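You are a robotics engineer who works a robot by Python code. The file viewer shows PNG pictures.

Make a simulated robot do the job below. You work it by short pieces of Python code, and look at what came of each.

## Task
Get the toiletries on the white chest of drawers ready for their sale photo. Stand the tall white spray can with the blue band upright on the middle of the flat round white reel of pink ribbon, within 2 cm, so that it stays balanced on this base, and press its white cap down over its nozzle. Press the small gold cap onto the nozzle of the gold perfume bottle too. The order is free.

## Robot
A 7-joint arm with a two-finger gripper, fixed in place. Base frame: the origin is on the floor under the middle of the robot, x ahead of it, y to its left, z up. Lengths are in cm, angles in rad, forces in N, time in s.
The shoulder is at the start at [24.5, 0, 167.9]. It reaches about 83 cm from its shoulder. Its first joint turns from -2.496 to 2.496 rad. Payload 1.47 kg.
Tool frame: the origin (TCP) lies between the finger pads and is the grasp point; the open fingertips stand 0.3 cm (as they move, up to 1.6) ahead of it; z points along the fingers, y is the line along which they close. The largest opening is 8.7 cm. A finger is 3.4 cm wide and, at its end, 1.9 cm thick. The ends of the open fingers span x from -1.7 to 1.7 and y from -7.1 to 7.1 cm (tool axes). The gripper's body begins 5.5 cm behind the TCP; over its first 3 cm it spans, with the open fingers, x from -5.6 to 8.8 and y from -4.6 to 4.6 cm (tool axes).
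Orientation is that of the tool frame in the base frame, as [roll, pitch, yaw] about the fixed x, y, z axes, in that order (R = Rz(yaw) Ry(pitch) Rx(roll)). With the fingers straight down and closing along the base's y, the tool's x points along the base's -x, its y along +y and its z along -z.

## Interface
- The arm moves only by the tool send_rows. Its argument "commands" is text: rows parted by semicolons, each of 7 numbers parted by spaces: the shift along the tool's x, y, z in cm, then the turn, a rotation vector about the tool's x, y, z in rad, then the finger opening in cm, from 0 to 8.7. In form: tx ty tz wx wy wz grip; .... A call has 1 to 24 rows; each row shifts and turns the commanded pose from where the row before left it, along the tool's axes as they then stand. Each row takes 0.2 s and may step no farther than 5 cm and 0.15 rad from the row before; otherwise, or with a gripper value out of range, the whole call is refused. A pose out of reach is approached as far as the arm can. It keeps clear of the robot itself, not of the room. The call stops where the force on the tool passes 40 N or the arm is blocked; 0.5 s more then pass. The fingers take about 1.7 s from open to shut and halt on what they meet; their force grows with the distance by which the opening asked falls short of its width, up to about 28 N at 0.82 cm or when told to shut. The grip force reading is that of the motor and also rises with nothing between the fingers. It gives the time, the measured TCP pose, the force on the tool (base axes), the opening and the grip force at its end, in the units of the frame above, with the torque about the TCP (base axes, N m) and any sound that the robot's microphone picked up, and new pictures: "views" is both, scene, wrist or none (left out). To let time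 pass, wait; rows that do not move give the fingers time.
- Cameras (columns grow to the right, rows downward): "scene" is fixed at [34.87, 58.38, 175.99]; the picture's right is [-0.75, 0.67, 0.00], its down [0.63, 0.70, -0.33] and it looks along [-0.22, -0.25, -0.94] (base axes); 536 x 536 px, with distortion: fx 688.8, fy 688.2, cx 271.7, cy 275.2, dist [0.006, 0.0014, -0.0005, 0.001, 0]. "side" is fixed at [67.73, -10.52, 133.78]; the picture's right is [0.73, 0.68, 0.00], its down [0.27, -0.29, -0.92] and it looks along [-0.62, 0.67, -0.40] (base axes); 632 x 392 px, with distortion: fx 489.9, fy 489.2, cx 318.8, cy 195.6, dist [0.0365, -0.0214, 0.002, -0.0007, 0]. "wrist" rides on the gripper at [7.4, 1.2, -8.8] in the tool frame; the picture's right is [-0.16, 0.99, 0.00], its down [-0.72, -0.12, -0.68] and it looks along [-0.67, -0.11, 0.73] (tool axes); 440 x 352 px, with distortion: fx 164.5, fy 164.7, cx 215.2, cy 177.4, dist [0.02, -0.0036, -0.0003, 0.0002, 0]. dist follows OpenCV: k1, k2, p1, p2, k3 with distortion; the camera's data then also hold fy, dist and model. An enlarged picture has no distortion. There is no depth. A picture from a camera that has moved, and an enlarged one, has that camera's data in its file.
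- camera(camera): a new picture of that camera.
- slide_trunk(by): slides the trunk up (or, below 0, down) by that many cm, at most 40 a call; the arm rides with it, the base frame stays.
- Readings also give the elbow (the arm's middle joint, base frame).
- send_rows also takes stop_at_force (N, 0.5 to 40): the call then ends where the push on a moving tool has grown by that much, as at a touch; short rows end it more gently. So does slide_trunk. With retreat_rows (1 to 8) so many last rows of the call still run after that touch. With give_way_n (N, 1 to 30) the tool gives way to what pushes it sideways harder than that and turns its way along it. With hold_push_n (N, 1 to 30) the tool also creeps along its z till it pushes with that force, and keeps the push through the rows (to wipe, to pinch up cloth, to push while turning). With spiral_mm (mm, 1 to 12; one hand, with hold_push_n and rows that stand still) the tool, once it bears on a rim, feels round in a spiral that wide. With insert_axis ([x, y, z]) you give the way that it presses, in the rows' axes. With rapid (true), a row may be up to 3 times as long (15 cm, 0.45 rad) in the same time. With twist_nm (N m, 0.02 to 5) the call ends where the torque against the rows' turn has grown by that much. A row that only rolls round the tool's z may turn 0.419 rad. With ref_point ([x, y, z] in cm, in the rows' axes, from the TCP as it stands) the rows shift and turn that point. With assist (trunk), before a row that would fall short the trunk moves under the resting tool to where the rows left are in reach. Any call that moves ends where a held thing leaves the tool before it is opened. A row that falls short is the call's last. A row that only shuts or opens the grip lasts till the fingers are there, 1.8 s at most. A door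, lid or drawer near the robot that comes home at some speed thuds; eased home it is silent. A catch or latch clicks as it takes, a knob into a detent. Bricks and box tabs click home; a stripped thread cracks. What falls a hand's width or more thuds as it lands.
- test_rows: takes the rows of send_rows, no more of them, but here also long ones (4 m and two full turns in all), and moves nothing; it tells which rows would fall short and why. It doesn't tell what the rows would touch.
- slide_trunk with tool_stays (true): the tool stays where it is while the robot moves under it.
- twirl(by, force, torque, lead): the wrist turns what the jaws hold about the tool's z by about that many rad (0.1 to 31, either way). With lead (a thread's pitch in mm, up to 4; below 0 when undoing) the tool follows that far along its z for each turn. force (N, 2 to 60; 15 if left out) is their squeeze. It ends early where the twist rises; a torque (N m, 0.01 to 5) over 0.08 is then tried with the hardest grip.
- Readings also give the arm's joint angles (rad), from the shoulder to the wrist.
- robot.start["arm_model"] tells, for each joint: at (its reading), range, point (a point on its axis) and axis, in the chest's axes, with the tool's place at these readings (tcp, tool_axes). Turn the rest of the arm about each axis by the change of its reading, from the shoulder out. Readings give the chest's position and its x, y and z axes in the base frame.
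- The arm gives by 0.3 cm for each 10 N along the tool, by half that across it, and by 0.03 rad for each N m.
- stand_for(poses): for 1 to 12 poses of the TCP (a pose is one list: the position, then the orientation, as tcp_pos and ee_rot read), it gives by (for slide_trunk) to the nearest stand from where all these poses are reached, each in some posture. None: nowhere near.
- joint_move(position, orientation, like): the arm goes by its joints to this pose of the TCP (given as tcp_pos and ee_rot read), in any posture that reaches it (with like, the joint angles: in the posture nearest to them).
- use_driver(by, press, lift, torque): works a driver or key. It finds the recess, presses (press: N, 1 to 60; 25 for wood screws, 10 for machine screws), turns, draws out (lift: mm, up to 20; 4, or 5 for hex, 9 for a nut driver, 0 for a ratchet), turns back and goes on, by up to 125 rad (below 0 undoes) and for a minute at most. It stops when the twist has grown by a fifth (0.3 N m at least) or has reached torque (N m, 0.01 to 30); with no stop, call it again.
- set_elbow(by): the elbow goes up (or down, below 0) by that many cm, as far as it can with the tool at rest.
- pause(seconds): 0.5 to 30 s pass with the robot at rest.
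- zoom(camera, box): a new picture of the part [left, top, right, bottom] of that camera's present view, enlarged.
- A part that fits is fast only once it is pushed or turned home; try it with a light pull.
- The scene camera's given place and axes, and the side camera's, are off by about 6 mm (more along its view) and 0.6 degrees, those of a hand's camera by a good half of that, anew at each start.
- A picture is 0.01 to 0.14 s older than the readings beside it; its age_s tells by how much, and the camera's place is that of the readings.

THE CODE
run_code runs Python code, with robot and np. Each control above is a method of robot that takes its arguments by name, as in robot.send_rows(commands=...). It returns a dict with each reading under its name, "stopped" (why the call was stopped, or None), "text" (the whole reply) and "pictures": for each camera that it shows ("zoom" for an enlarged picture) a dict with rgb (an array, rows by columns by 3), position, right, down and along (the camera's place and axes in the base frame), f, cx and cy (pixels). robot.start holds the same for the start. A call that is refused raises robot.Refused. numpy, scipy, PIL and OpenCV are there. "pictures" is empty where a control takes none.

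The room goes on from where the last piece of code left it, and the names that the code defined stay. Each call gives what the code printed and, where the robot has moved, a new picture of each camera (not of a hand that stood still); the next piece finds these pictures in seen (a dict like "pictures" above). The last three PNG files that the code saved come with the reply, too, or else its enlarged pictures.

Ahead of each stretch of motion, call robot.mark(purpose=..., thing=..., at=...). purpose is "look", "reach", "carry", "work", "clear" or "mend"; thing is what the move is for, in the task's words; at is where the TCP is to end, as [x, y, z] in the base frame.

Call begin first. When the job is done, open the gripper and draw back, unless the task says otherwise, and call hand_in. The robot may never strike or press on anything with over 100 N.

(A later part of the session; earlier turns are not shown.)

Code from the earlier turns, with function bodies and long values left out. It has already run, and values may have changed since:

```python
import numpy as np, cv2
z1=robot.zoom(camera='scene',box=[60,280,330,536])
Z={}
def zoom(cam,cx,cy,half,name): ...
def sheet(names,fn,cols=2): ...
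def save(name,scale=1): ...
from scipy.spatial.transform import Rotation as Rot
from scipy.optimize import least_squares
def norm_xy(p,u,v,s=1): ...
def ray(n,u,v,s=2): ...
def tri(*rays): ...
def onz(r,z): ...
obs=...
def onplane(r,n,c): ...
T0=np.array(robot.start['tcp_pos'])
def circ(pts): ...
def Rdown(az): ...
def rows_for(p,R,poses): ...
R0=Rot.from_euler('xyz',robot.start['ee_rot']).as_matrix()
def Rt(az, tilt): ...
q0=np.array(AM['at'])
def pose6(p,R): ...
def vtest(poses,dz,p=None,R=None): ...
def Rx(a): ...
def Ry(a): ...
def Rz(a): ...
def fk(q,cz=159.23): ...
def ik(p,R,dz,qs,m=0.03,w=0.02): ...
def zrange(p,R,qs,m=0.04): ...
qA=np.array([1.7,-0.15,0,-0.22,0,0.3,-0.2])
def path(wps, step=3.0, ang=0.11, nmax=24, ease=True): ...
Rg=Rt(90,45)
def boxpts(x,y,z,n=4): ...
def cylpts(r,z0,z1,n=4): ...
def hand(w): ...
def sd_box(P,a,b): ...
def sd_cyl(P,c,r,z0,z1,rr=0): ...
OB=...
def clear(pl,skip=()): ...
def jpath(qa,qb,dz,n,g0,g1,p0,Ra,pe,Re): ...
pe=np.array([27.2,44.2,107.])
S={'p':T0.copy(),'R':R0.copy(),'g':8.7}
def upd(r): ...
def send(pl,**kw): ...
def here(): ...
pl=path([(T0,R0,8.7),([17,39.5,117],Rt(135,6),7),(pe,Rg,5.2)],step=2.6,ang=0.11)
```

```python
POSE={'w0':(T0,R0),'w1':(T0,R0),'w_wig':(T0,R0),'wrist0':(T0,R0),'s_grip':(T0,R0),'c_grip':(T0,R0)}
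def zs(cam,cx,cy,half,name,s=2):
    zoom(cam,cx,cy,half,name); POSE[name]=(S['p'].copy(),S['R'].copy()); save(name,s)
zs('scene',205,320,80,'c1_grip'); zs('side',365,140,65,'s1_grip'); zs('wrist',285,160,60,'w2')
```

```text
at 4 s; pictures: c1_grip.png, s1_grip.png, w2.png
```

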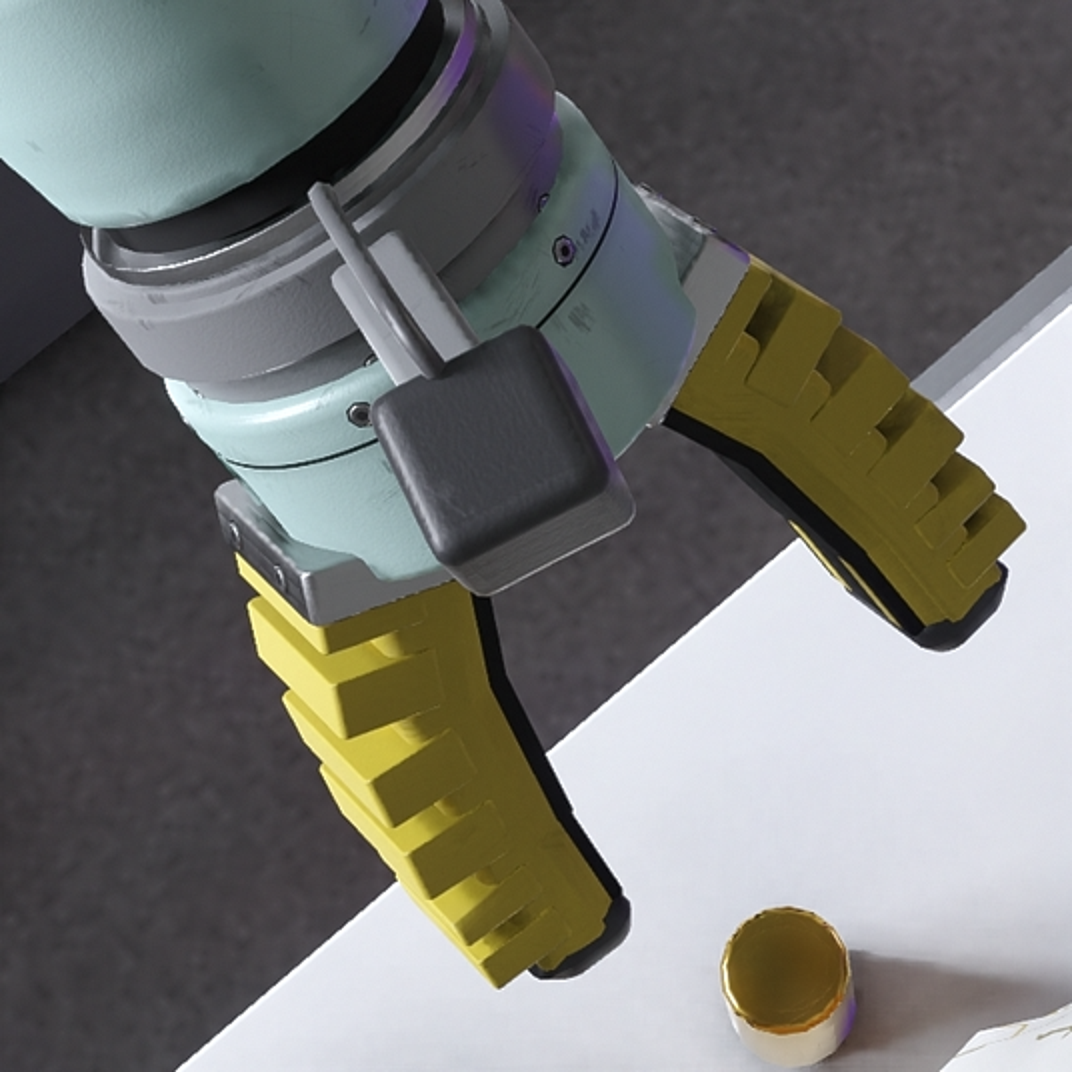

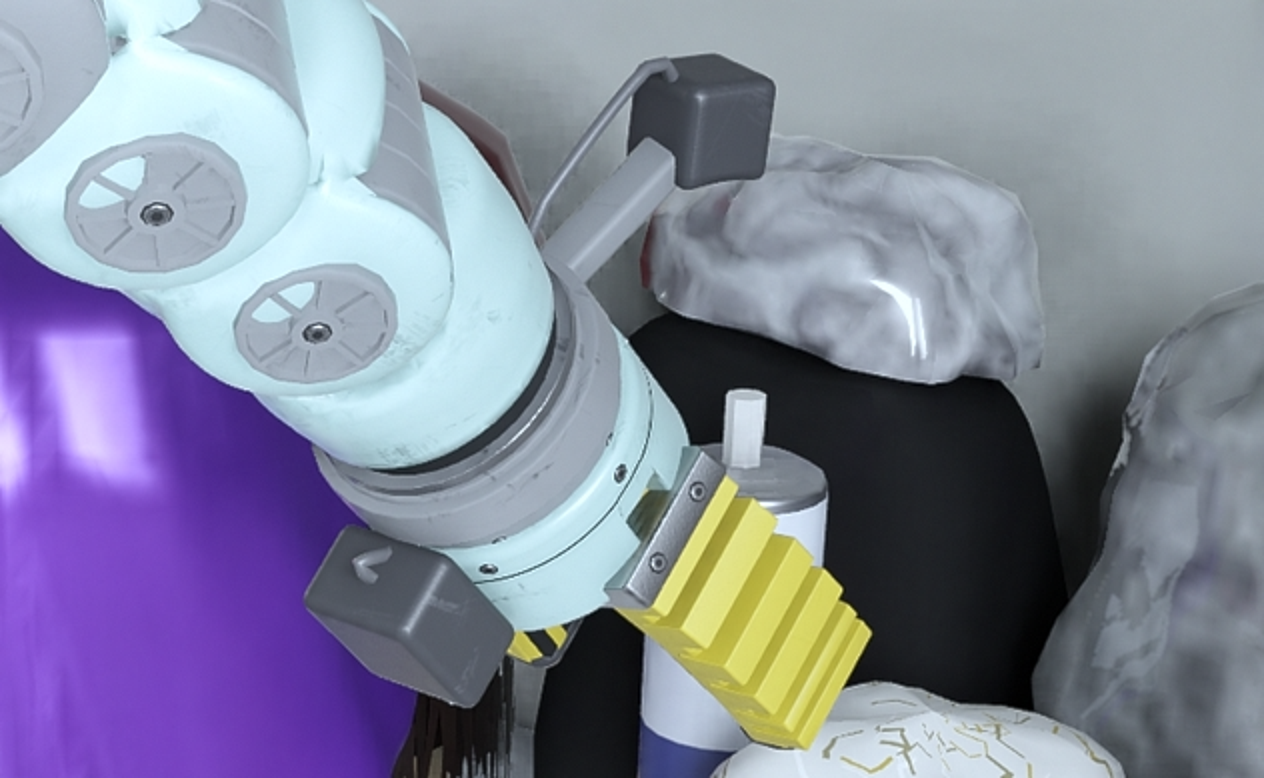

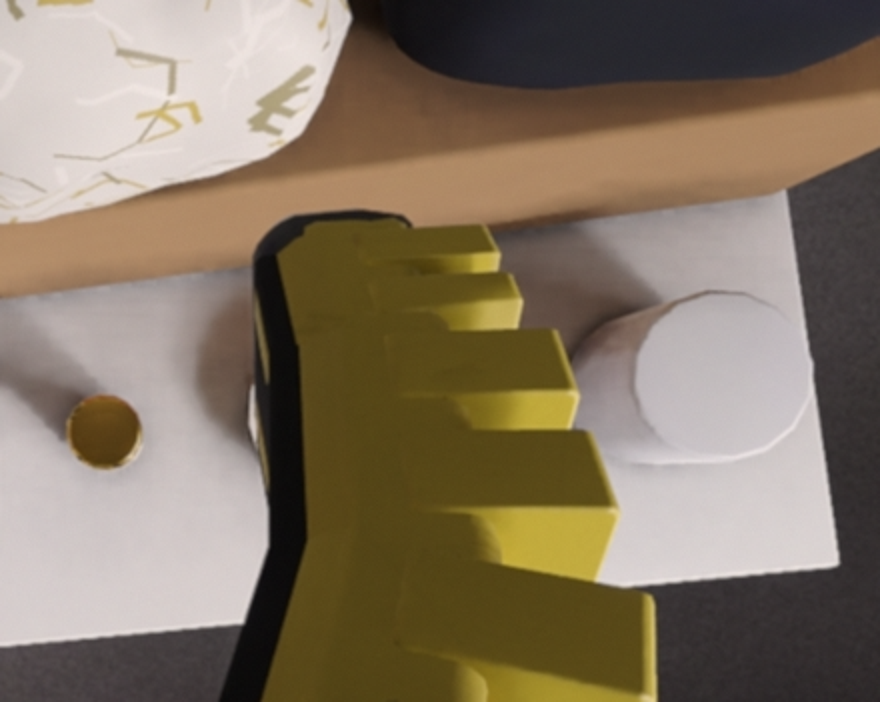

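```python
zs('wrist',130,65,65,'w2can'); zs('wrist',212,170,48,'w2g'); zs('wrist',215,200,100,'w2f')
```

```text
at 4 s; pictures: w2can.png, w2g.png, w2f.png
```

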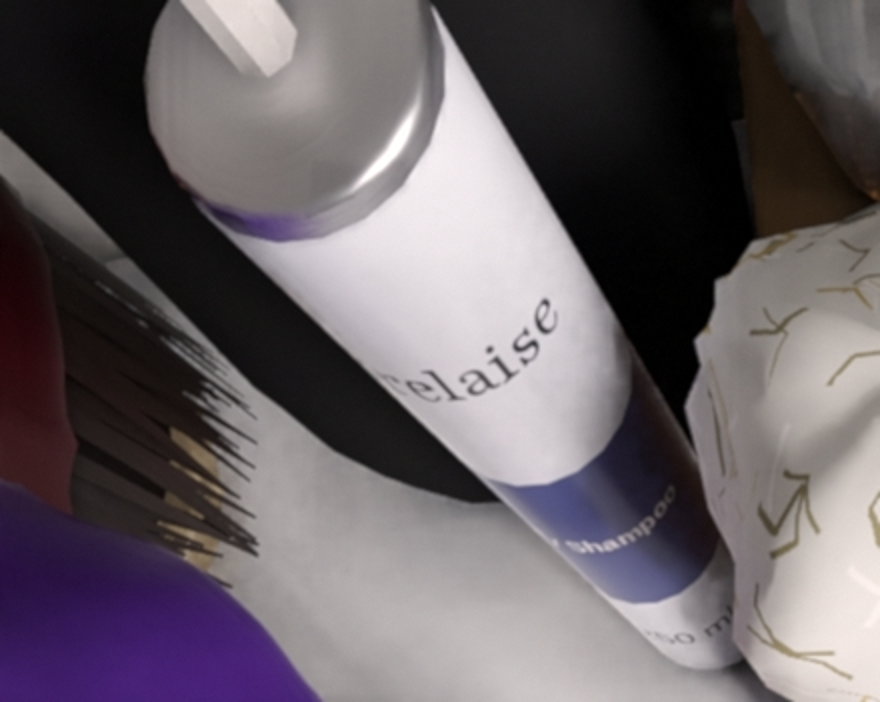

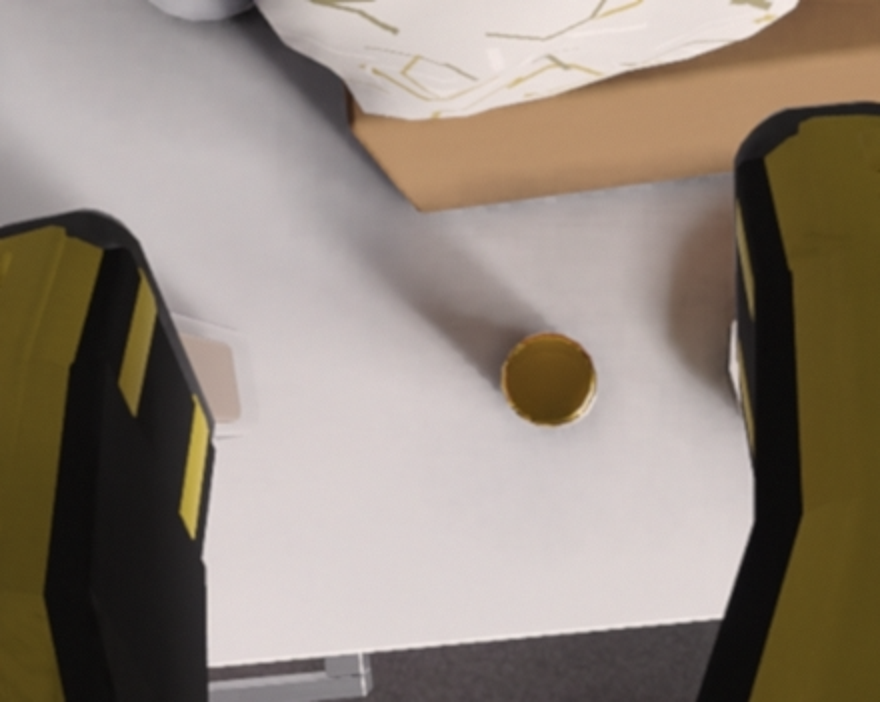

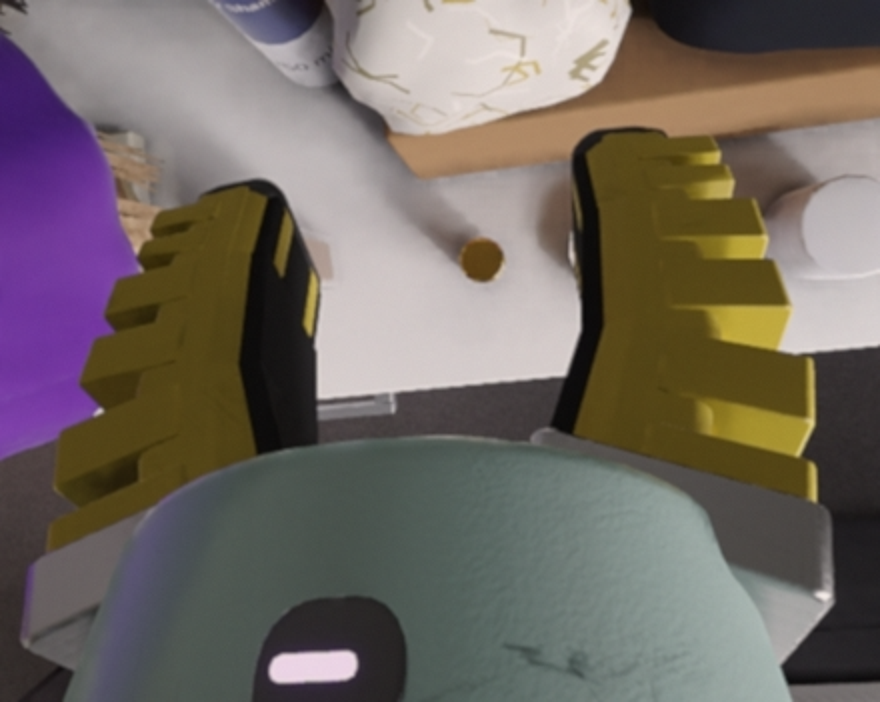

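```python
Z['z0']=z1['pictures']['zoom']
def camof(n):
    p=Z[n]['position']
    return 'scene' if np.allclose(p,Z['scene0']['position']) else 'side' if np.allclose(p,Z['side0']['position']) else 'wrist'
CAL={k:np.zeros(6) for k in ['scene','side','wrist']}; PC={}
def pkey(n): return tuple(POSE[n][0].round(2))
def tpose(n,pc=None):
    pc=PC if pc is None else pc; p,R=POSE[n]; d=pc.get(pkey(n),np.zeros(6)); return p+d[:3],Rot.from_rotvec(d[3:]).as_matrix()@R
def cam(n,cal=None,pc=None):
    cal=CAL if cal is None else cal
    p=Z[n]; c=camof(n); M=np.c_[p['right'],p['down'],p['along']]; o=p['position']+M@cal[c][:3]; M=M@Rot.from_rotvec(cal[c][3:]).as_matrix()
    if c=='wrist':
        a,A=POSE[n]; b,B=tpose(n,pc); o=b+B@A.T@(o-a); M=B@A.T@M
    return o,M
def cray(n,u,v,s=2):
    o,M=cam(n); d=M@np.r_[norm_xy(Z[n],u,v,s),1]; return o,d/np.linalg.norm(d)
def tray(n,u,v,s=2):
    o,d=cray(n,u,v,s); p,R=tpose(n); return R.T@(o-p),R.T@d
def proj(n,P,s=2):
    o,M=cam(n); c=(np.atleast_2d(P)-o)@M; p=Z[n]
    return (np.c_[c[:,0]/c[:,2]*p['f']+p['cx'],c[:,1]/c[:,2]*p['f']+p['cy']]+0.5)*s-0.5
obs['gcap']+=[('w2g',549,379)]; obs['wcap']+=[('w2',724,376)]
obs['corner']=[('z0',13,396,1),('w0',114,609),('w2',839,565)]
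obs['wigtop']=[('c_wig',377,153.5,1),('w_wig',572,81),('s_wig',588,99)]
screws=[(90,'c_grip',797,110),(150,'c_grip',491,158),(90,'s1_grip',620,473),(150,'s1_grip',488,569),(30,'c1_grip',360,412),(-30,'c1_grip',564,250)]
tobs={}
PT={}
def BA(verbose=True):
    names=list(obs); tn=list(tobs)
    used=[a[0] for k in obs for a in obs[k] if camof(a[0])=='wrist']+[a[1] for a in screws]+[a[0] for k in tobs for a in tobs[k]]
    pk=sorted({pkey(n) for n in used})
    x0=np.r_[np.zeros(18),3.8,-8,np.zeros(6*len(pk)),np.ravel([tri(*[cray(*a) for a in obs[k]])[0] for k in names]),np.ravel([tri(*[tray(*a) for a in tobs[k]])[0] for k in tn])]
    nx=lambda a:np.array(norm_xy(Z[a[0]],a[1],a[2],a[3] if len(a)>3 else 2))
    L=[('s',i,a[0],nx(a),k) for i,k in enumerate(names) for a in obs[k]]+[('c',a[0],a[1],nx(a[1:]),'screw') for a in screws]+[('t',len(names)+i,a[0],nx(a),k) for i,k in enumerate(tn) for a in tobs[k]]
    def un(x): return {k:x[6*i:6*i+6] for i,k in enumerate(['scene','side','wrist'])},{k:x[20+6*i:26+6*i] for i,k in enumerate(pk)},x[20+6*len(pk):].reshape(-1,3)
    def f(x):
        cal,pc,P=un(x); out=[]; cc={}
        for t,i,n,m,_ in L:
            if n not in cc: cc[n]=cam(n,cal,pc)
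            o,M=cc[n]
            if t=='s': X=P[i]
            else:
                p,R=tpose(n,pc); X=p+R@(P[i] if t=='t' else np.array([x[18]*np.cos(np.radians(i)),x[18]*np.sin(np.radians(i)),x[19]]))
            c=M.T@(X-o); out.append((c[:2]/c[2]-m)*c[2]/(0.03+0.0002*c[2]))
        for k,(a,b) in {'scene':(0.4,0.007),'side':(0.4,0.007),'wrist':(0.22,0.004)}.items(): out.append(cal[k]/[a,a,a*1.5,b,b,b])
        for k in pk: out.append(pc[k]/[.04,.04,.04,.0015,.0015,.0015])
        return np.concatenate(out)
    s=least_squares(f,x0,x_scale='jac'); cal,pc,P=un(s.x); CAL.update(cal); PC.update(pc)
    sd=np.sqrt(np.diag(np.linalg.inv(s.jac.T@s.jac)))
    for i,k in enumerate(names+tn): PT[k]=P[i]
    if verbose:
        print('cost',round(2*s.cost,1),'n',len(s.fun)-len(x0),cal,'screw',s.x[18:20]); print('wrist sd',sd[12:18])
        for i,k in enumerate(names+tn): print(k,P[i],un(sd)[2][i])
        print([(l[4],l[2],s.fun[2*j:2*j+2].round(1).tolist()) for j,l in enumerate(L) if np.abs(s.fun[2*j:2*j+2]).max()>1.5])
BA()
for nm,uv in {'R tip':(742,190),'R j2':(757,275),'R j1':(756,510),'L tip':(133,255),'L j2':(103,365),'L j1':(92,590)}.items(): print(nm,onplane(tray('w2g',*uv),[1,0,0],1.55))
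for nm,uv in {'+ tip':(622,893),'+ j2':(570,808),'+ j1':(503,675),'+ end':(590,960),'+ rib':(498,988),'- tip':(918,638),'- j2':(858,562),'- j1':(752,465),'-rib':(1027,527)}.items(): print(nm,onplane(tray('c1_grip',*uv),[1,0,0],1.55))
print('wig',[onz(cray('w2f',*p),z) for p in [(140,290),(118,200),(100,135)] for z in (90,)])
```

```text
cost 21.0 n 35 {'scene': array([ 0.366,  0.401,  1.014, -0.01 ,  0.001,  0.   ]), 'side': array([ 0.196,  0.257,  0.645,  0.001,  0.   , -0.007]), 'wrist': array([ 0.049, -0.044, -0.095,  0.001,  0.   ,  0.002])} screw [ 3.508 -9.046]
wrist sd [0.083 0.124 0.113 0.002 0.002 0.003]
noz [15.947 46.058 93.817] [0.059 0.086 0.153]
gcap [27.326 44.962 87.146] [0.069 0.092 0.166]
reel [35.83  44.823 84.418] [0.085 0.1   0.177]
wcap [45.903 44.456 87.389] [0.1   0.105 0.168]
cannoz [ 18.475  59.77  107.622] [0.066 0.09  0.131]
corner [51.258 37.793 82.82 ] [0.129 0.113 0.212]
wigtop [  0.14   48.757 114.231] [0.071 0.084 0.14 ]
[]
R tip [1.55  2.666 0.033]
R j2 [ 1.55   2.585 -1.163]
R j1 [ 1.55   2.159 -3.585]
L tip [ 1.55  -2.845  0.297]
L j2 [ 1.55  -2.772 -1.268]
L j1 [ 1.55  -2.289 -3.68 ]
+ tip [1.55  2.837 0.652]
+ j2 [ 1.55   2.675 -1.078]
+ j1 [ 1.55   2.269 -3.545]
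+ end [1.55  3.808 1.178]
+ rib [1.55  5.1   0.479]
- tip [ 1.55  -2.973  0.688]
- j2 [ 1.55  -2.888 -1.046]
- j1 [ 1.55  -2.429 -3.521]
-rib [ 1.55  -5.315  0.466]
wig [array([ 9.516, 45.33 , 90.   ]), array([ 8.739, 50.188, 90.   ]), array([ 8.049, 53.77 , 90.   ])]
at 4 s; pictures: none, as the robot has not moved
```

```python
def zat(r,xy):
    o,d=r; t=(np.array(xy)-o[:2])@d[:2]/(d[:2]@d[:2]); return (o+t*d)[2]
def front(c,r):
    d=cam('s_perf')[0][:2]-c[:2]; return c[:2]+r*d/np.linalg.norm(d)
print('gcap bottom',zat(cray('s_perf',833,734),front(PT['gcap'],1.25)),'noz bottom',zat(cray('s_perf',481,177),front(PT['noz'],0.7)),'wcap bottom',zat(cray('s_reel',895,716),front(PT['wcap'],2.6)),'can rim',zat(cray('s_can',642,167),front(PT['cannoz'],2.6)),'cannoz base',zat(cray('s_can',641,122),front(PT['cannoz'],0.6)))
r=upd(robot.slide_trunk(by=-17.5))
zs('wrist',220,150,60,'w3'); zs('side',350,280,55,'s3')
```

```text
gcap bottom 83.05235135032162 noz bottom 91.35257115016034 wcap bottom 83.08547288959258 can rim 104.66570085907807 cannoz base 105.46072045487024
clock: 7.5
tcp_pos: [27.22, 44.41, 89.38]
ee_rot: [-3.139, -0.782, 1.576]
ft_force: [0.0, 0.0, -0.3]
ft_torque: [-0.03, -0.01, -0.02]
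width: 5.33
grip_force: 4.0
joint angles: [2.429, -0.033, 0.368, -0.222, -0.229, 0.169, -0.805]
elbow: [22.3, 15.81, 111.43]
trunk travel left (down, up): [-79.4, 44.6]
chest position: [-0.02, 0.02, 141.86]
chest axes: [[1.0, 0.0, 0.0], [0.0, 1.0, 0.0], [0.0, 0.0, 1.0]]
at 8 s; pictures: scene, wrist, side, w3.png, s3.png
```

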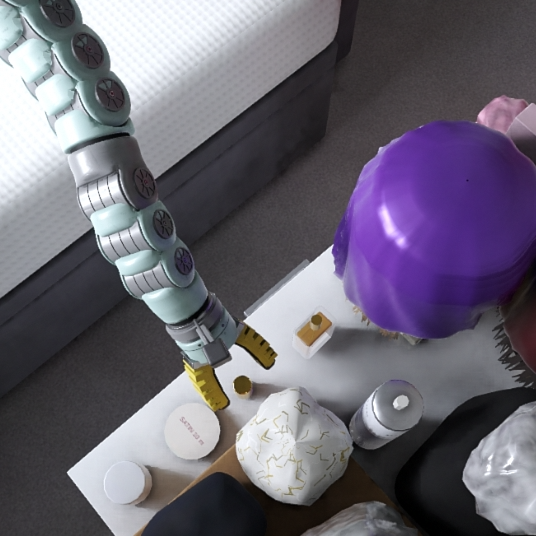

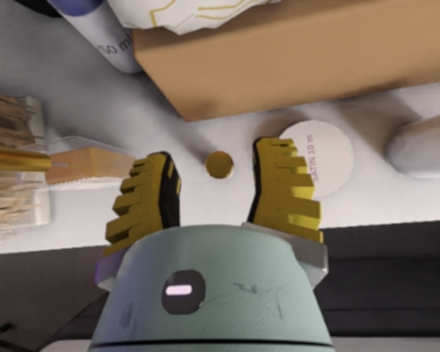

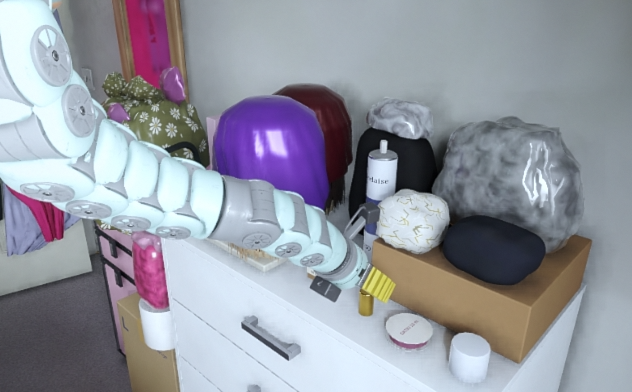

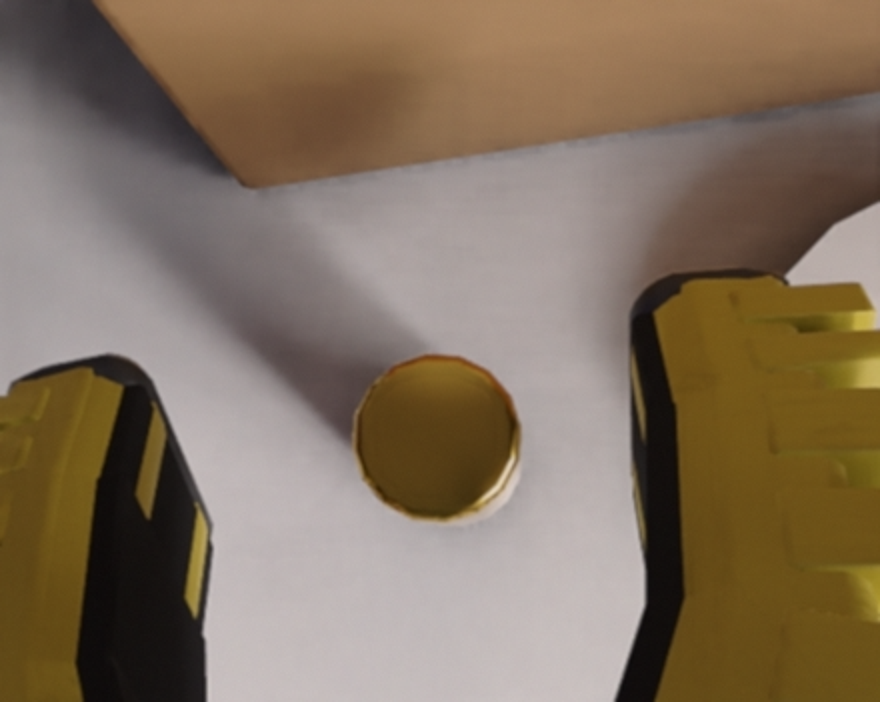

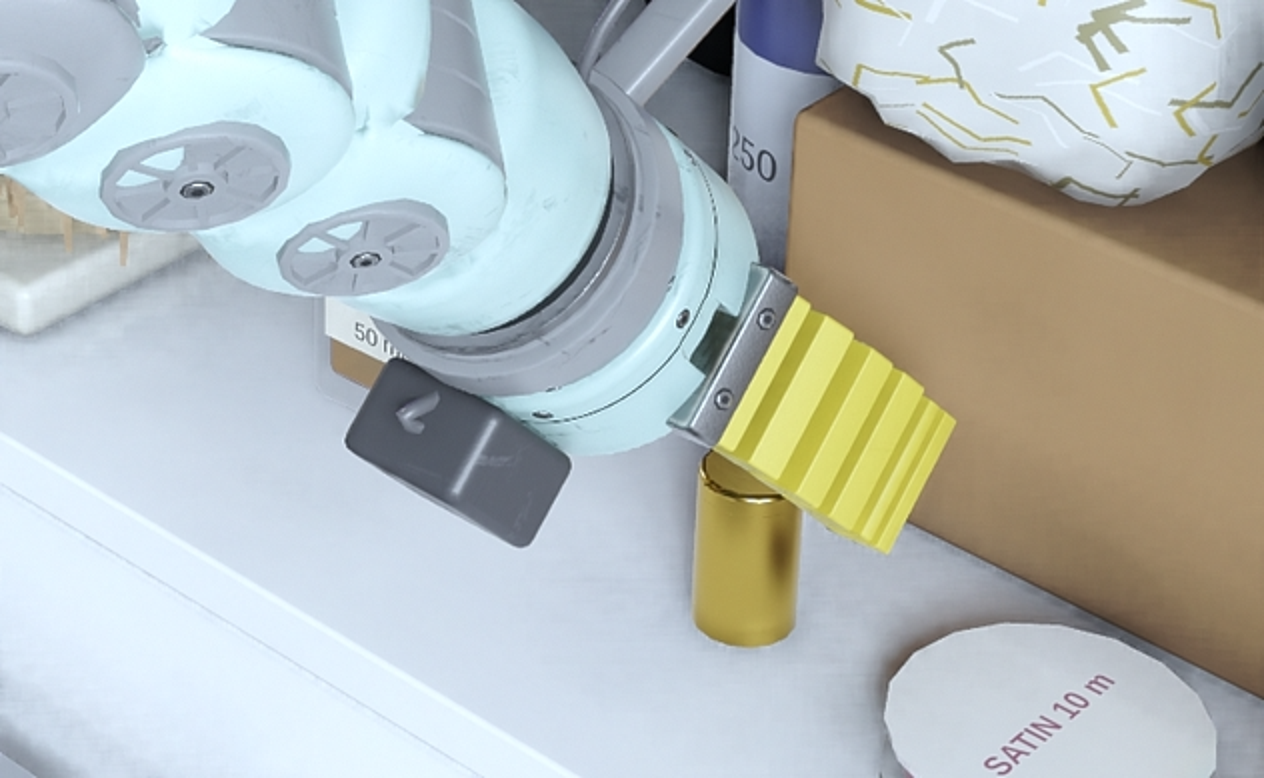

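```python
obs['gcap']+=[('w3',437,438)]
screws+=[(90,'s3',683,318),(150,'s3',542,414)]
BA()
zs('wrist',320,160,45,'w3reel'); zs('scene',230,365,60,'c3')
print(proj('w3reel',PT['reel']))
print('gcap dia',circ([onz(cray('w3',*p),87.0) for p in [(353,438),(436,354),(521,438),(438,521)]]))
print('motor box',onplane(tray('s3',524,547),[0,1,0],1.2))
```

```text
cost 37.7 n 41 {'scene': array([ 0.345,  0.223,  0.897, -0.013,  0.001,  0.   ]), 'side': array([ 0.284,  0.164,  0.648, -0.001,  0.001, -0.011]), 'wrist': array([ 0.053, -0.245, -0.084, -0.003,  0.002,  0.002])} screw [ 3.509 -9.07 ]
wrist sd [0.068 0.094 0.109 0.002 0.002 0.003]
noz [16.018 46.158 93.737] [0.054 0.076 0.114]
gcap [27.446 45.077 87.113] [0.055 0.081 0.116]
reel [35.965 44.957 84.427] [0.063 0.089 0.119]
wcap [46.029 44.593 87.444] [0.068 0.095 0.112]
cannoz [ 18.482  59.865 107.578] [0.064 0.075 0.108]
corner [51.395 37.928 82.903] [0.097 0.107 0.161]
wigtop [  0.096  48.804 114.105] [0.068 0.078 0.123]
[('screw', 's3', [1.7, 0.7])]
[[375.511 334.504]]
gcap dia (array([27.424, 45.085]), np.float64(2.4367568429256563))
motor box [-5.464  1.2   -6.478]
at 8 s; pictures: w3reel.png, c3.png
```

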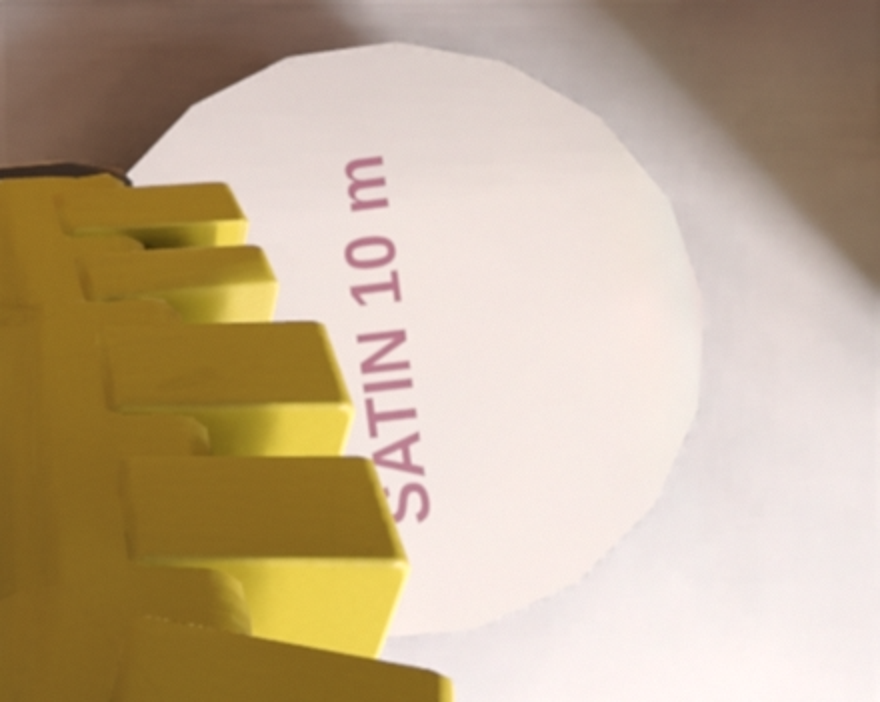

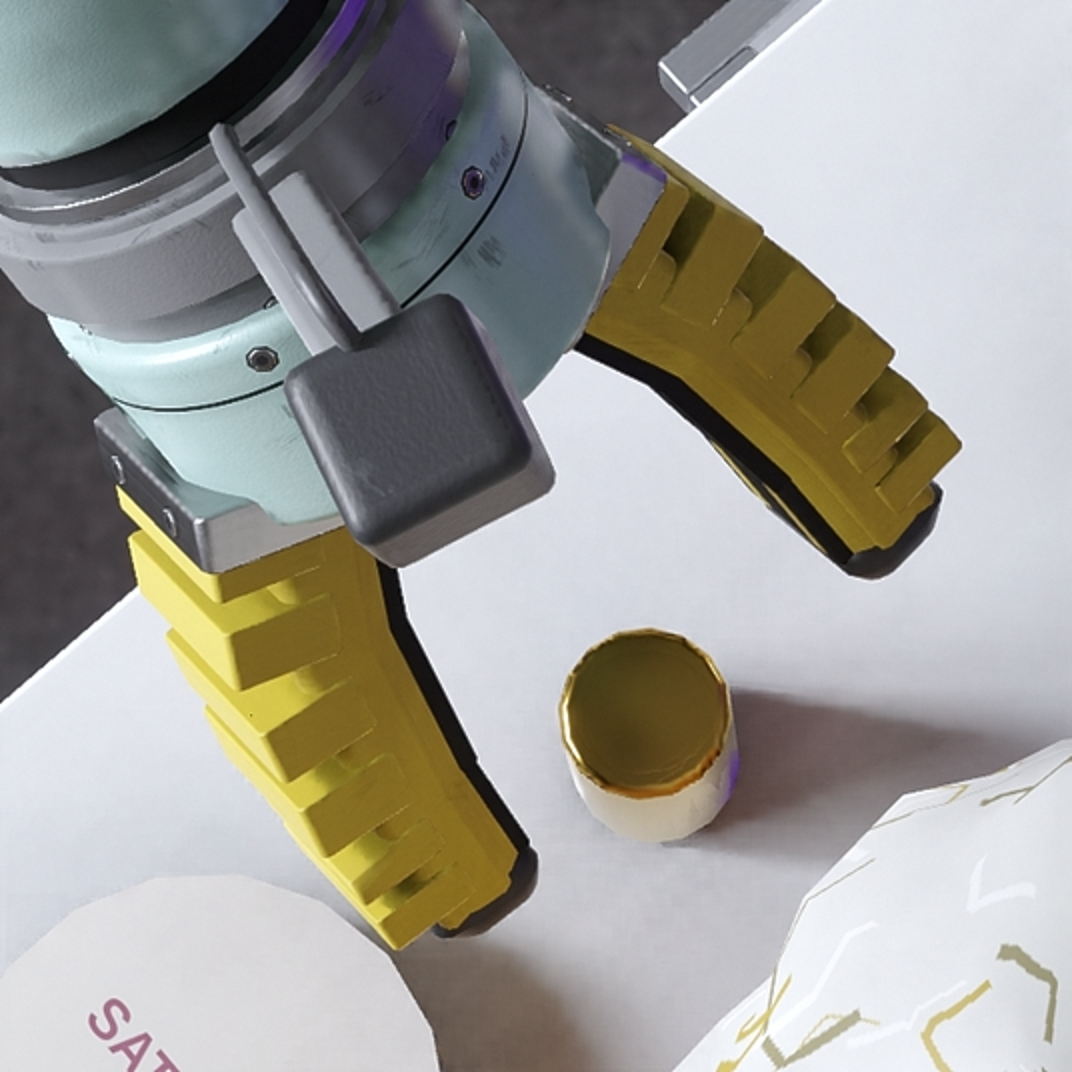

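```python
screws+=[(30,'c3',261,358),(-30,'c3',473,182)]
obs['zero']=[('c_reel',813,395),('s_reel',399,212),('w3reel',370,253)]
BA()
g=PT['gcap']; pg=np.array([g[0],g[1]-0.5,86.2])
pl=path([here(),(pg,Rg,3.9)],step=1.0)
pl=[(p,R,3.9) for p,R,_ in pl]+[(pg,Rg,3.9),(pg,Rg,1.6),(pg,Rg,1.6)]
print(robot.test_rows(commands=rows_for(S['p'],S['R'],pl))['text'])
robot.mark(purpose='reach',thing='small gold cap',at=pg.round(1).tolist())
r=send(pl)
zs('wrist',220,165,45,'w4'); zs('side',355,290,40,'s4'); zs('scene',240,380,45,'c4')
```

```text
cost 40.5 n 48 {'scene': array([ 0.311,  0.204,  0.864, -0.013,  0.002,  0.   ]), 'side': array([ 0.279,  0.142,  0.633, -0.001,  0.   , -0.012]), 'wrist': array([ 0.026, -0.263, -0.118, -0.003,  0.003,  0.002])} screw [ 3.511 -9.108]
wrist sd [0.061 0.091 0.104 0.002 0.002 0.003]
noz [15.99  46.161 93.734] [0.049 0.073 0.111]
gcap [27.426 45.088 87.107] [0.052 0.079 0.111]
reel [35.945 44.964 84.423] [0.059 0.087 0.115]
wcap [46.015 44.6   87.445] [0.064 0.094 0.108]
cannoz [ 18.457  59.873 107.583] [0.062 0.07  0.105]
corner [51.371 37.934 82.922] [0.09  0.106 0.155]
wigtop [  0.057  48.803 114.106] [0.061 0.075 0.122]
zero [35.961 45.955 84.615] [0.058 0.086 0.113]
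[('screw', 's3', [1.7, 0.7])]
every row is in reach
clock: 10.6
tcp_pos: [27.39, 44.35, 86.29]
ee_rot: [3.138, -0.787, 1.572]
ft_force: [0.0, -0.8, 3.1]
mean force: [-0.12, -0.25, 0.92]
ft_torque: [0.0, -0.02, -0.02]
width: 2.17
grip_force: 14.8
joint angles: [2.34, -0.098, 0.283, -0.136, -0.11, 0.086, -0.668]
elbow: [24.89, 16.38, 109.99]
joints allow a turn about the tool's z of: [3.665, -2.967]
trunk travel left (down, up): [-79.4, 44.6]
chest position: [-0.01, 0.02, 141.89]
chest axes: [[1.0, 0.0, 0.0001], [0.0, 1.0, 0.0001], [-0.0001, -0.0001, 1.0]]
at 11 s; pictures: scene, wrist, side, w4.png, s4.png, c4.png
```

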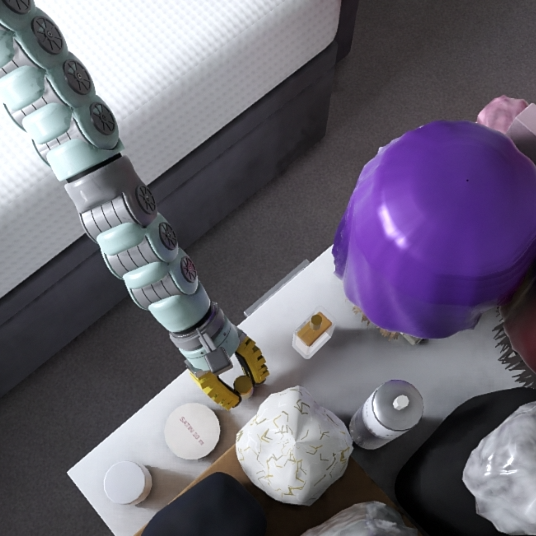

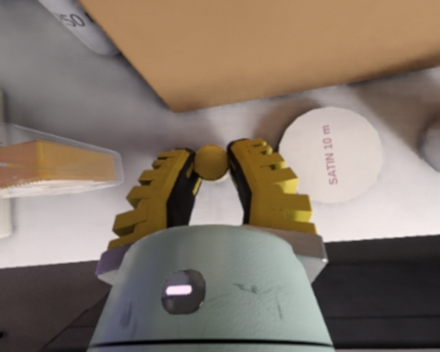

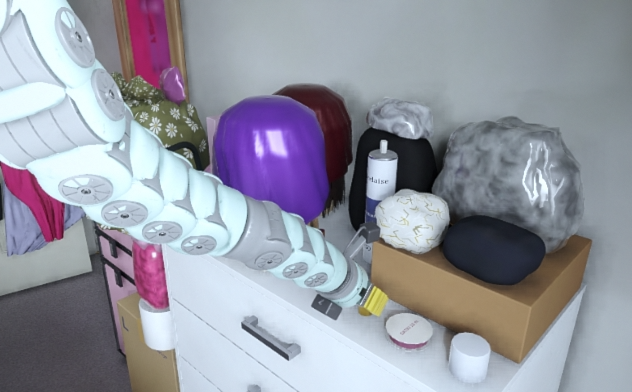

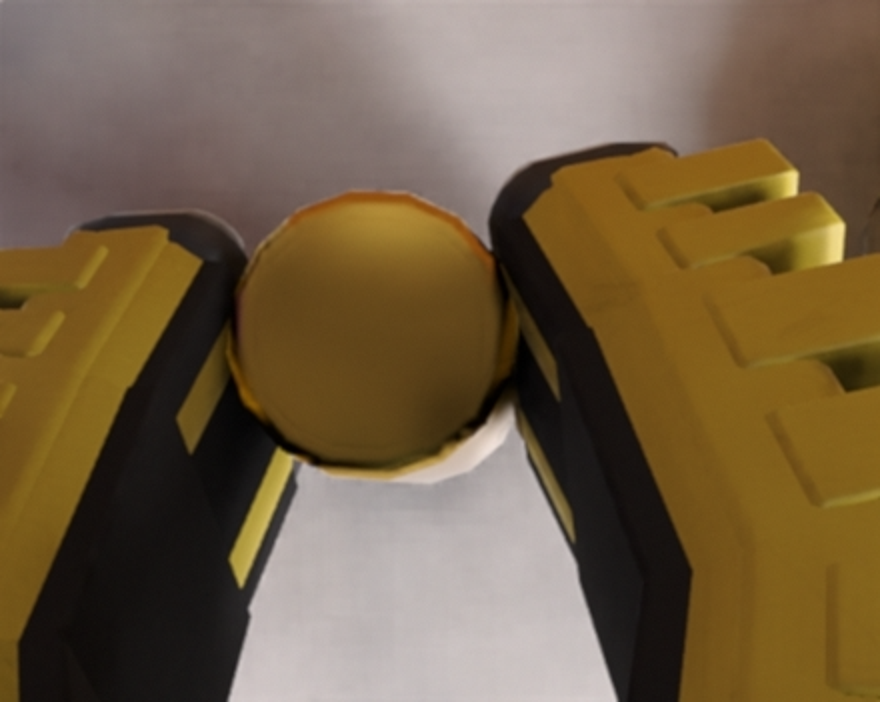

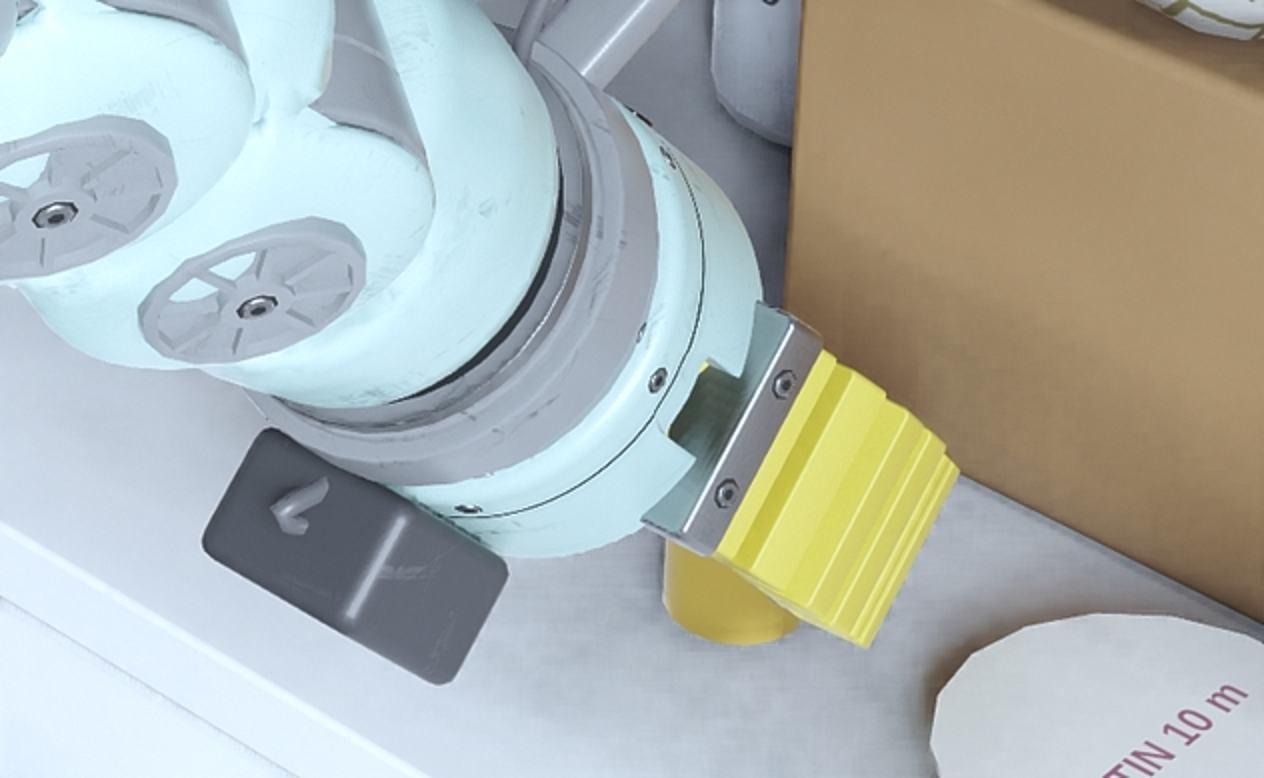

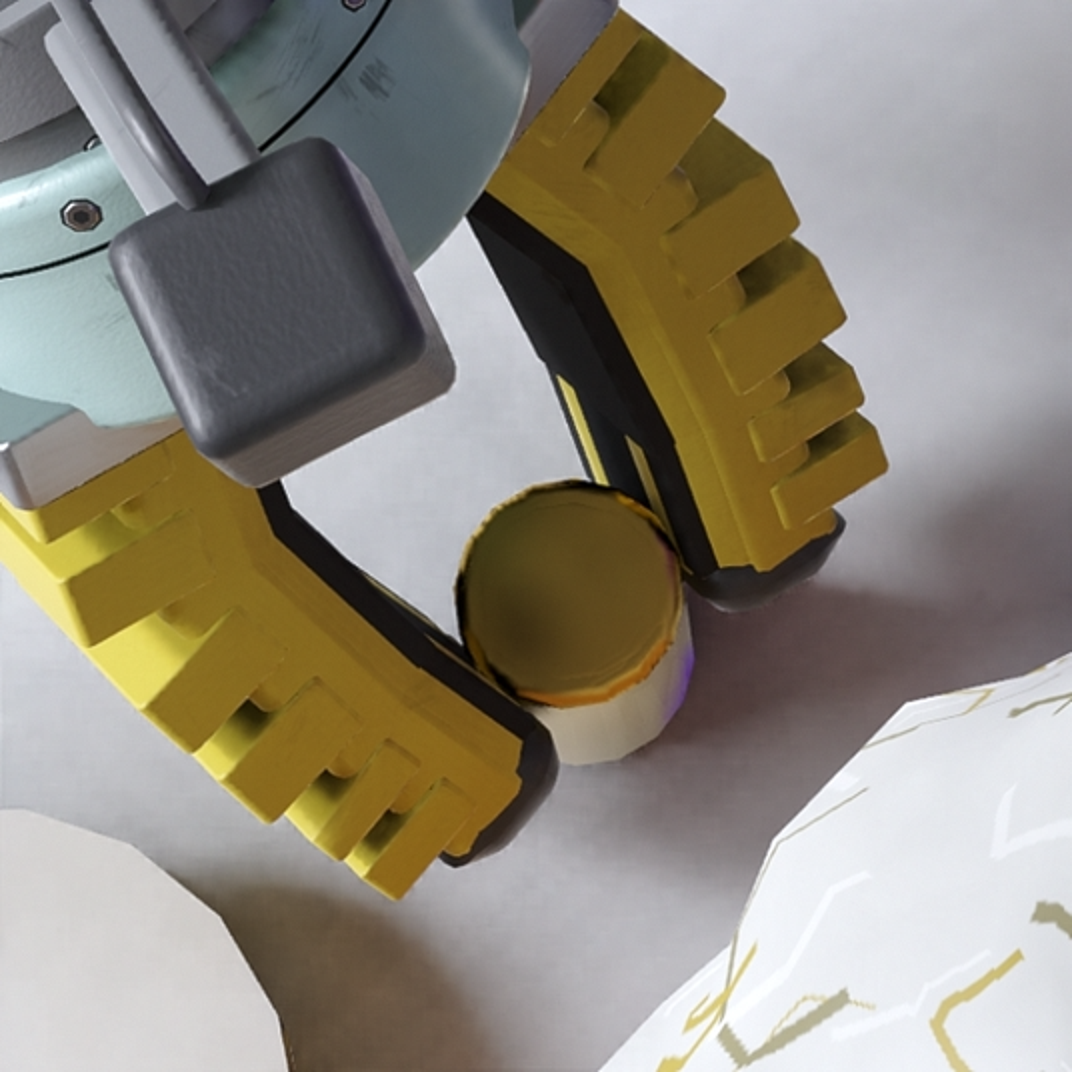

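```python
def axis_of(a): 
    u=np.array([a[0],a[1],1.]); return u/np.linalg.norm(u)
def cylres(top,u,r,h,data,bev=0.06):
    out=[]
    for n,kind,pts in data:
        for p in pts:
            o,d=cray(n,*p)
            if kind=='side':
                c=np.cross(d,u); out.append(abs((top-o)@c)/np.linalg.norm(c)-r)
            else:
                c=top-u*(h if kind=='bot' else bev); X=onplane((o,d),u,u@c); out.append(np.linalg.norm(X-c)-r)
    return np.array(out)
def cylfit(top0,r,h,data,zsd=0.1,bev=0.06,rsd=0.02):
    f=lambda x:np.r_[cylres(x[:3],axis_of(x[3:5]),x[5],h,data,bev)/0.02,(x[2]-top0[2])/zsd,(x[5]-r)/rsd,x[3:5]/0.2]
    s=least_squares(f,np.r_[top0,0,0,r]); x=s.x
    print('top',x[:3],'tilt deg',np.degrees(x[3:5]),'r',round(x[5],3),'bottom',x[:3]-h*axis_of(x[3:5]),'rms',round(np.sqrt(np.mean(s.fun**2))*0.02,3)); return x
d0=[('w3','top',[(353,438),(436,354),(521,438),(438,521)]),('w3','bot',[(478,521),(505,503)]),('c3','top',[(559,715),(655,628),(734,712),(648,798)]),('c3','bot',[(655,841),(615,832),(715,815)]),('s3','side',[(697,480),(693,620),(801,520),(796,620)]),('s3','bot',[(745,646)])]
x=cylfit(PT['gcap'],1.22,4.05,d0)
d1=[('w4','top',[(228,345),(375,189),(519,325),(375,478),(275,228),(480,238),(270,440)]),('w4','bot',[(432,483),(475,468),(505,440)]),('c4','top',[(455,590),(578,480),(682,585),(565,708),(490,512),(650,672)]),('c4','bot',[(585,765),(655,742),(694,660),(682,708)]),('s4','side',[(665,545),(663,590)]),('s4','bot',[(735,645),(690,632),(780,637)])]
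x=cylfit(PT['gcap'],1.22,4.05,d1)
```

```text
top [27.404 45.109 87.049] tilt deg [-0.833 -0.014] r 1.228 bottom [27.462 45.11  83.   ] rms 0.014
top [27.33  45.096 87.035] tilt deg [-1.229 -0.256] r 1.265 bottom [27.417 45.114 82.986] rms 0.059
at 11 s; pictures: none, as the robot has not moved
```

```python
C={'p':np.array([27.406,44.378,86.32]),'R':S['R'].copy()}
def send(pl,**kw):
    r=robot.send_rows(commands=rows_for(C['p'],C['R'],pl),**kw); S['g']=pl[-1][2]; upd(r)
    if r['stopped'] or 'hold_push_n' in kw: C['p'],C['R']=S['p'].copy(),S['R'].copy()
    else: C['p'],C['R']=np.array(pl[-1][0],float),pl[-1][1]
    print('cmd',C['p'],'err',S['p']-C['p'],Rot.from_matrix(S['R']@C['R'].T).as_rotvec()); return r
def here(): return (C['p'],C['R'],S['g'])
def slide(by,**kw):
    r=upd(robot.slide_trunk(by=by,**kw))
    if r['stopped']: C['p']=S['p'].copy()
    elif not kw.get('tool_stays'): C['p']=C['p']+[0,0,by]
    return r
def test(pl,by=0): return robot.test_rows(commands=rows_for(C['p']+[0,0,by],C['R'],pl))['text']
off=x[:3]-4.05*axis_of(x[3:5])-S['p']; print(off)
hov=PT['noz']-off+[0,0,0.8]; print(hov)
pl=path([(C['p']+[0,0,7],C['R'],1.25),([23.5,44.7,97.4],Rg,1.25),([19,45.2,98.3],Rg,1.25),(hov,Rg,1.25)],step=2.0)
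print(clear([(p,R,2.3) for p,R,_ in pl],skip=['perf'])); t=test(pl,7); print(t)
if t.startswith('every'):
    send([(C['p'],C['R'],1.25)])
    robot.mark(purpose='carry',thing='small gold cap',at=hov.round(1).tolist())
    slide(7); send(pl)
    zs('wrist',220,165,45,'w5'); zs('side',315,235,40,'s5'); zs('scene',315,315,45,'c5')
```

```text
[ 0.027  0.764 -3.304]
[15.963 45.397 97.838]
{'wig': 0.4, 'wbag': 1.6, 'box': 3.7, 'chest': 8.4, 'dbag': 6.1, 'black': 16.0, 'can': 9.0}
every row is in reach
clock: 11.1
tcp_pos: [27.42, 44.44, 86.29]
ee_rot: [3.138, -0.787, 1.572]
ft_force: [-0.3, -0.9, 2.4]
mean force: [0.04, -0.58, 2.65]
ft_torque: [-0.01, 0.01, -0.01]
width: 1.87
grip_force: 22.0
joint angles: [2.34, -0.096, 0.283, -0.14, -0.108, 0.087, -0.672]
elbow: [24.77, 16.4, 110.32]
joints allow a turn about the tool's z of: [3.665, -2.967]
trunk travel left (down, up): [-79.4, 44.6]
chest position: [-0.01, 0.02, 141.88]
chest axes: [[1.0, 0.0, 0.0001], [0.0, 1.0, 0.0], [-0.0001, 0.0, 1.0]]
cmd [27.406 44.378 86.32 ] err [ 0.014  0.062 -0.03 ] [0. 0. 0.]
clock: 12.4
tcp_pos: [27.44, 44.57, 93.28]
ee_rot: [3.135, -0.789, 1.571]
ft_force: [0.5, -0.2, 0.2]
ft_torque: [0.01, -0.03, 0.01]
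width: 1.87
grip_force: 20.1
joint angles: [2.231, -0.108, 0.241, -0.145, -0.045, 0.087, -0.616]
elbow: [25.04, 16.13, 116.95]
trunk travel left (down, up): [-86.4, 37.6]
chest position: [-0.08, 0.1, 149.05]
chest axes: [[1.0, 0.0, 0.0], [0.0, 1.0, -0.0001], [0.0, 0.0001, 1.0]]
clock: 14.7
tcp_pos: [16.04, 45.48, 97.75]
ee_rot: [3.137, -0.787, 1.571]
ft_force: [0.2, 0.6, -1.0]
ft_torque: [0.0, 0.0, 0.0]
width: 1.87
grip_force: 20.0
joint angles: [1.972, -0.082, 0.346, -0.195, -0.916, 0.143, 0.251]
elbow: [17.47, 16.11, 119.16]
joints allow a turn about the tool's z of: [2.793, -3.316]
trunk travel left (down, up): [-86.4, 37.6]
chest position: [-0.08, 0.1, 149.04]
chest axes: [[1.0, 0.0, 0.0], [0.0, 1.0, 0.0], [0.0, 0.0, 1.0]]
cmd [15.963 45.397 97.838] err [ 0.077  0.083 -0.088] [ 0.002 -0.003 -0.003]
at 15 s; pictures: scene, wrist, side, w5.png, s5.png, c5.png
```

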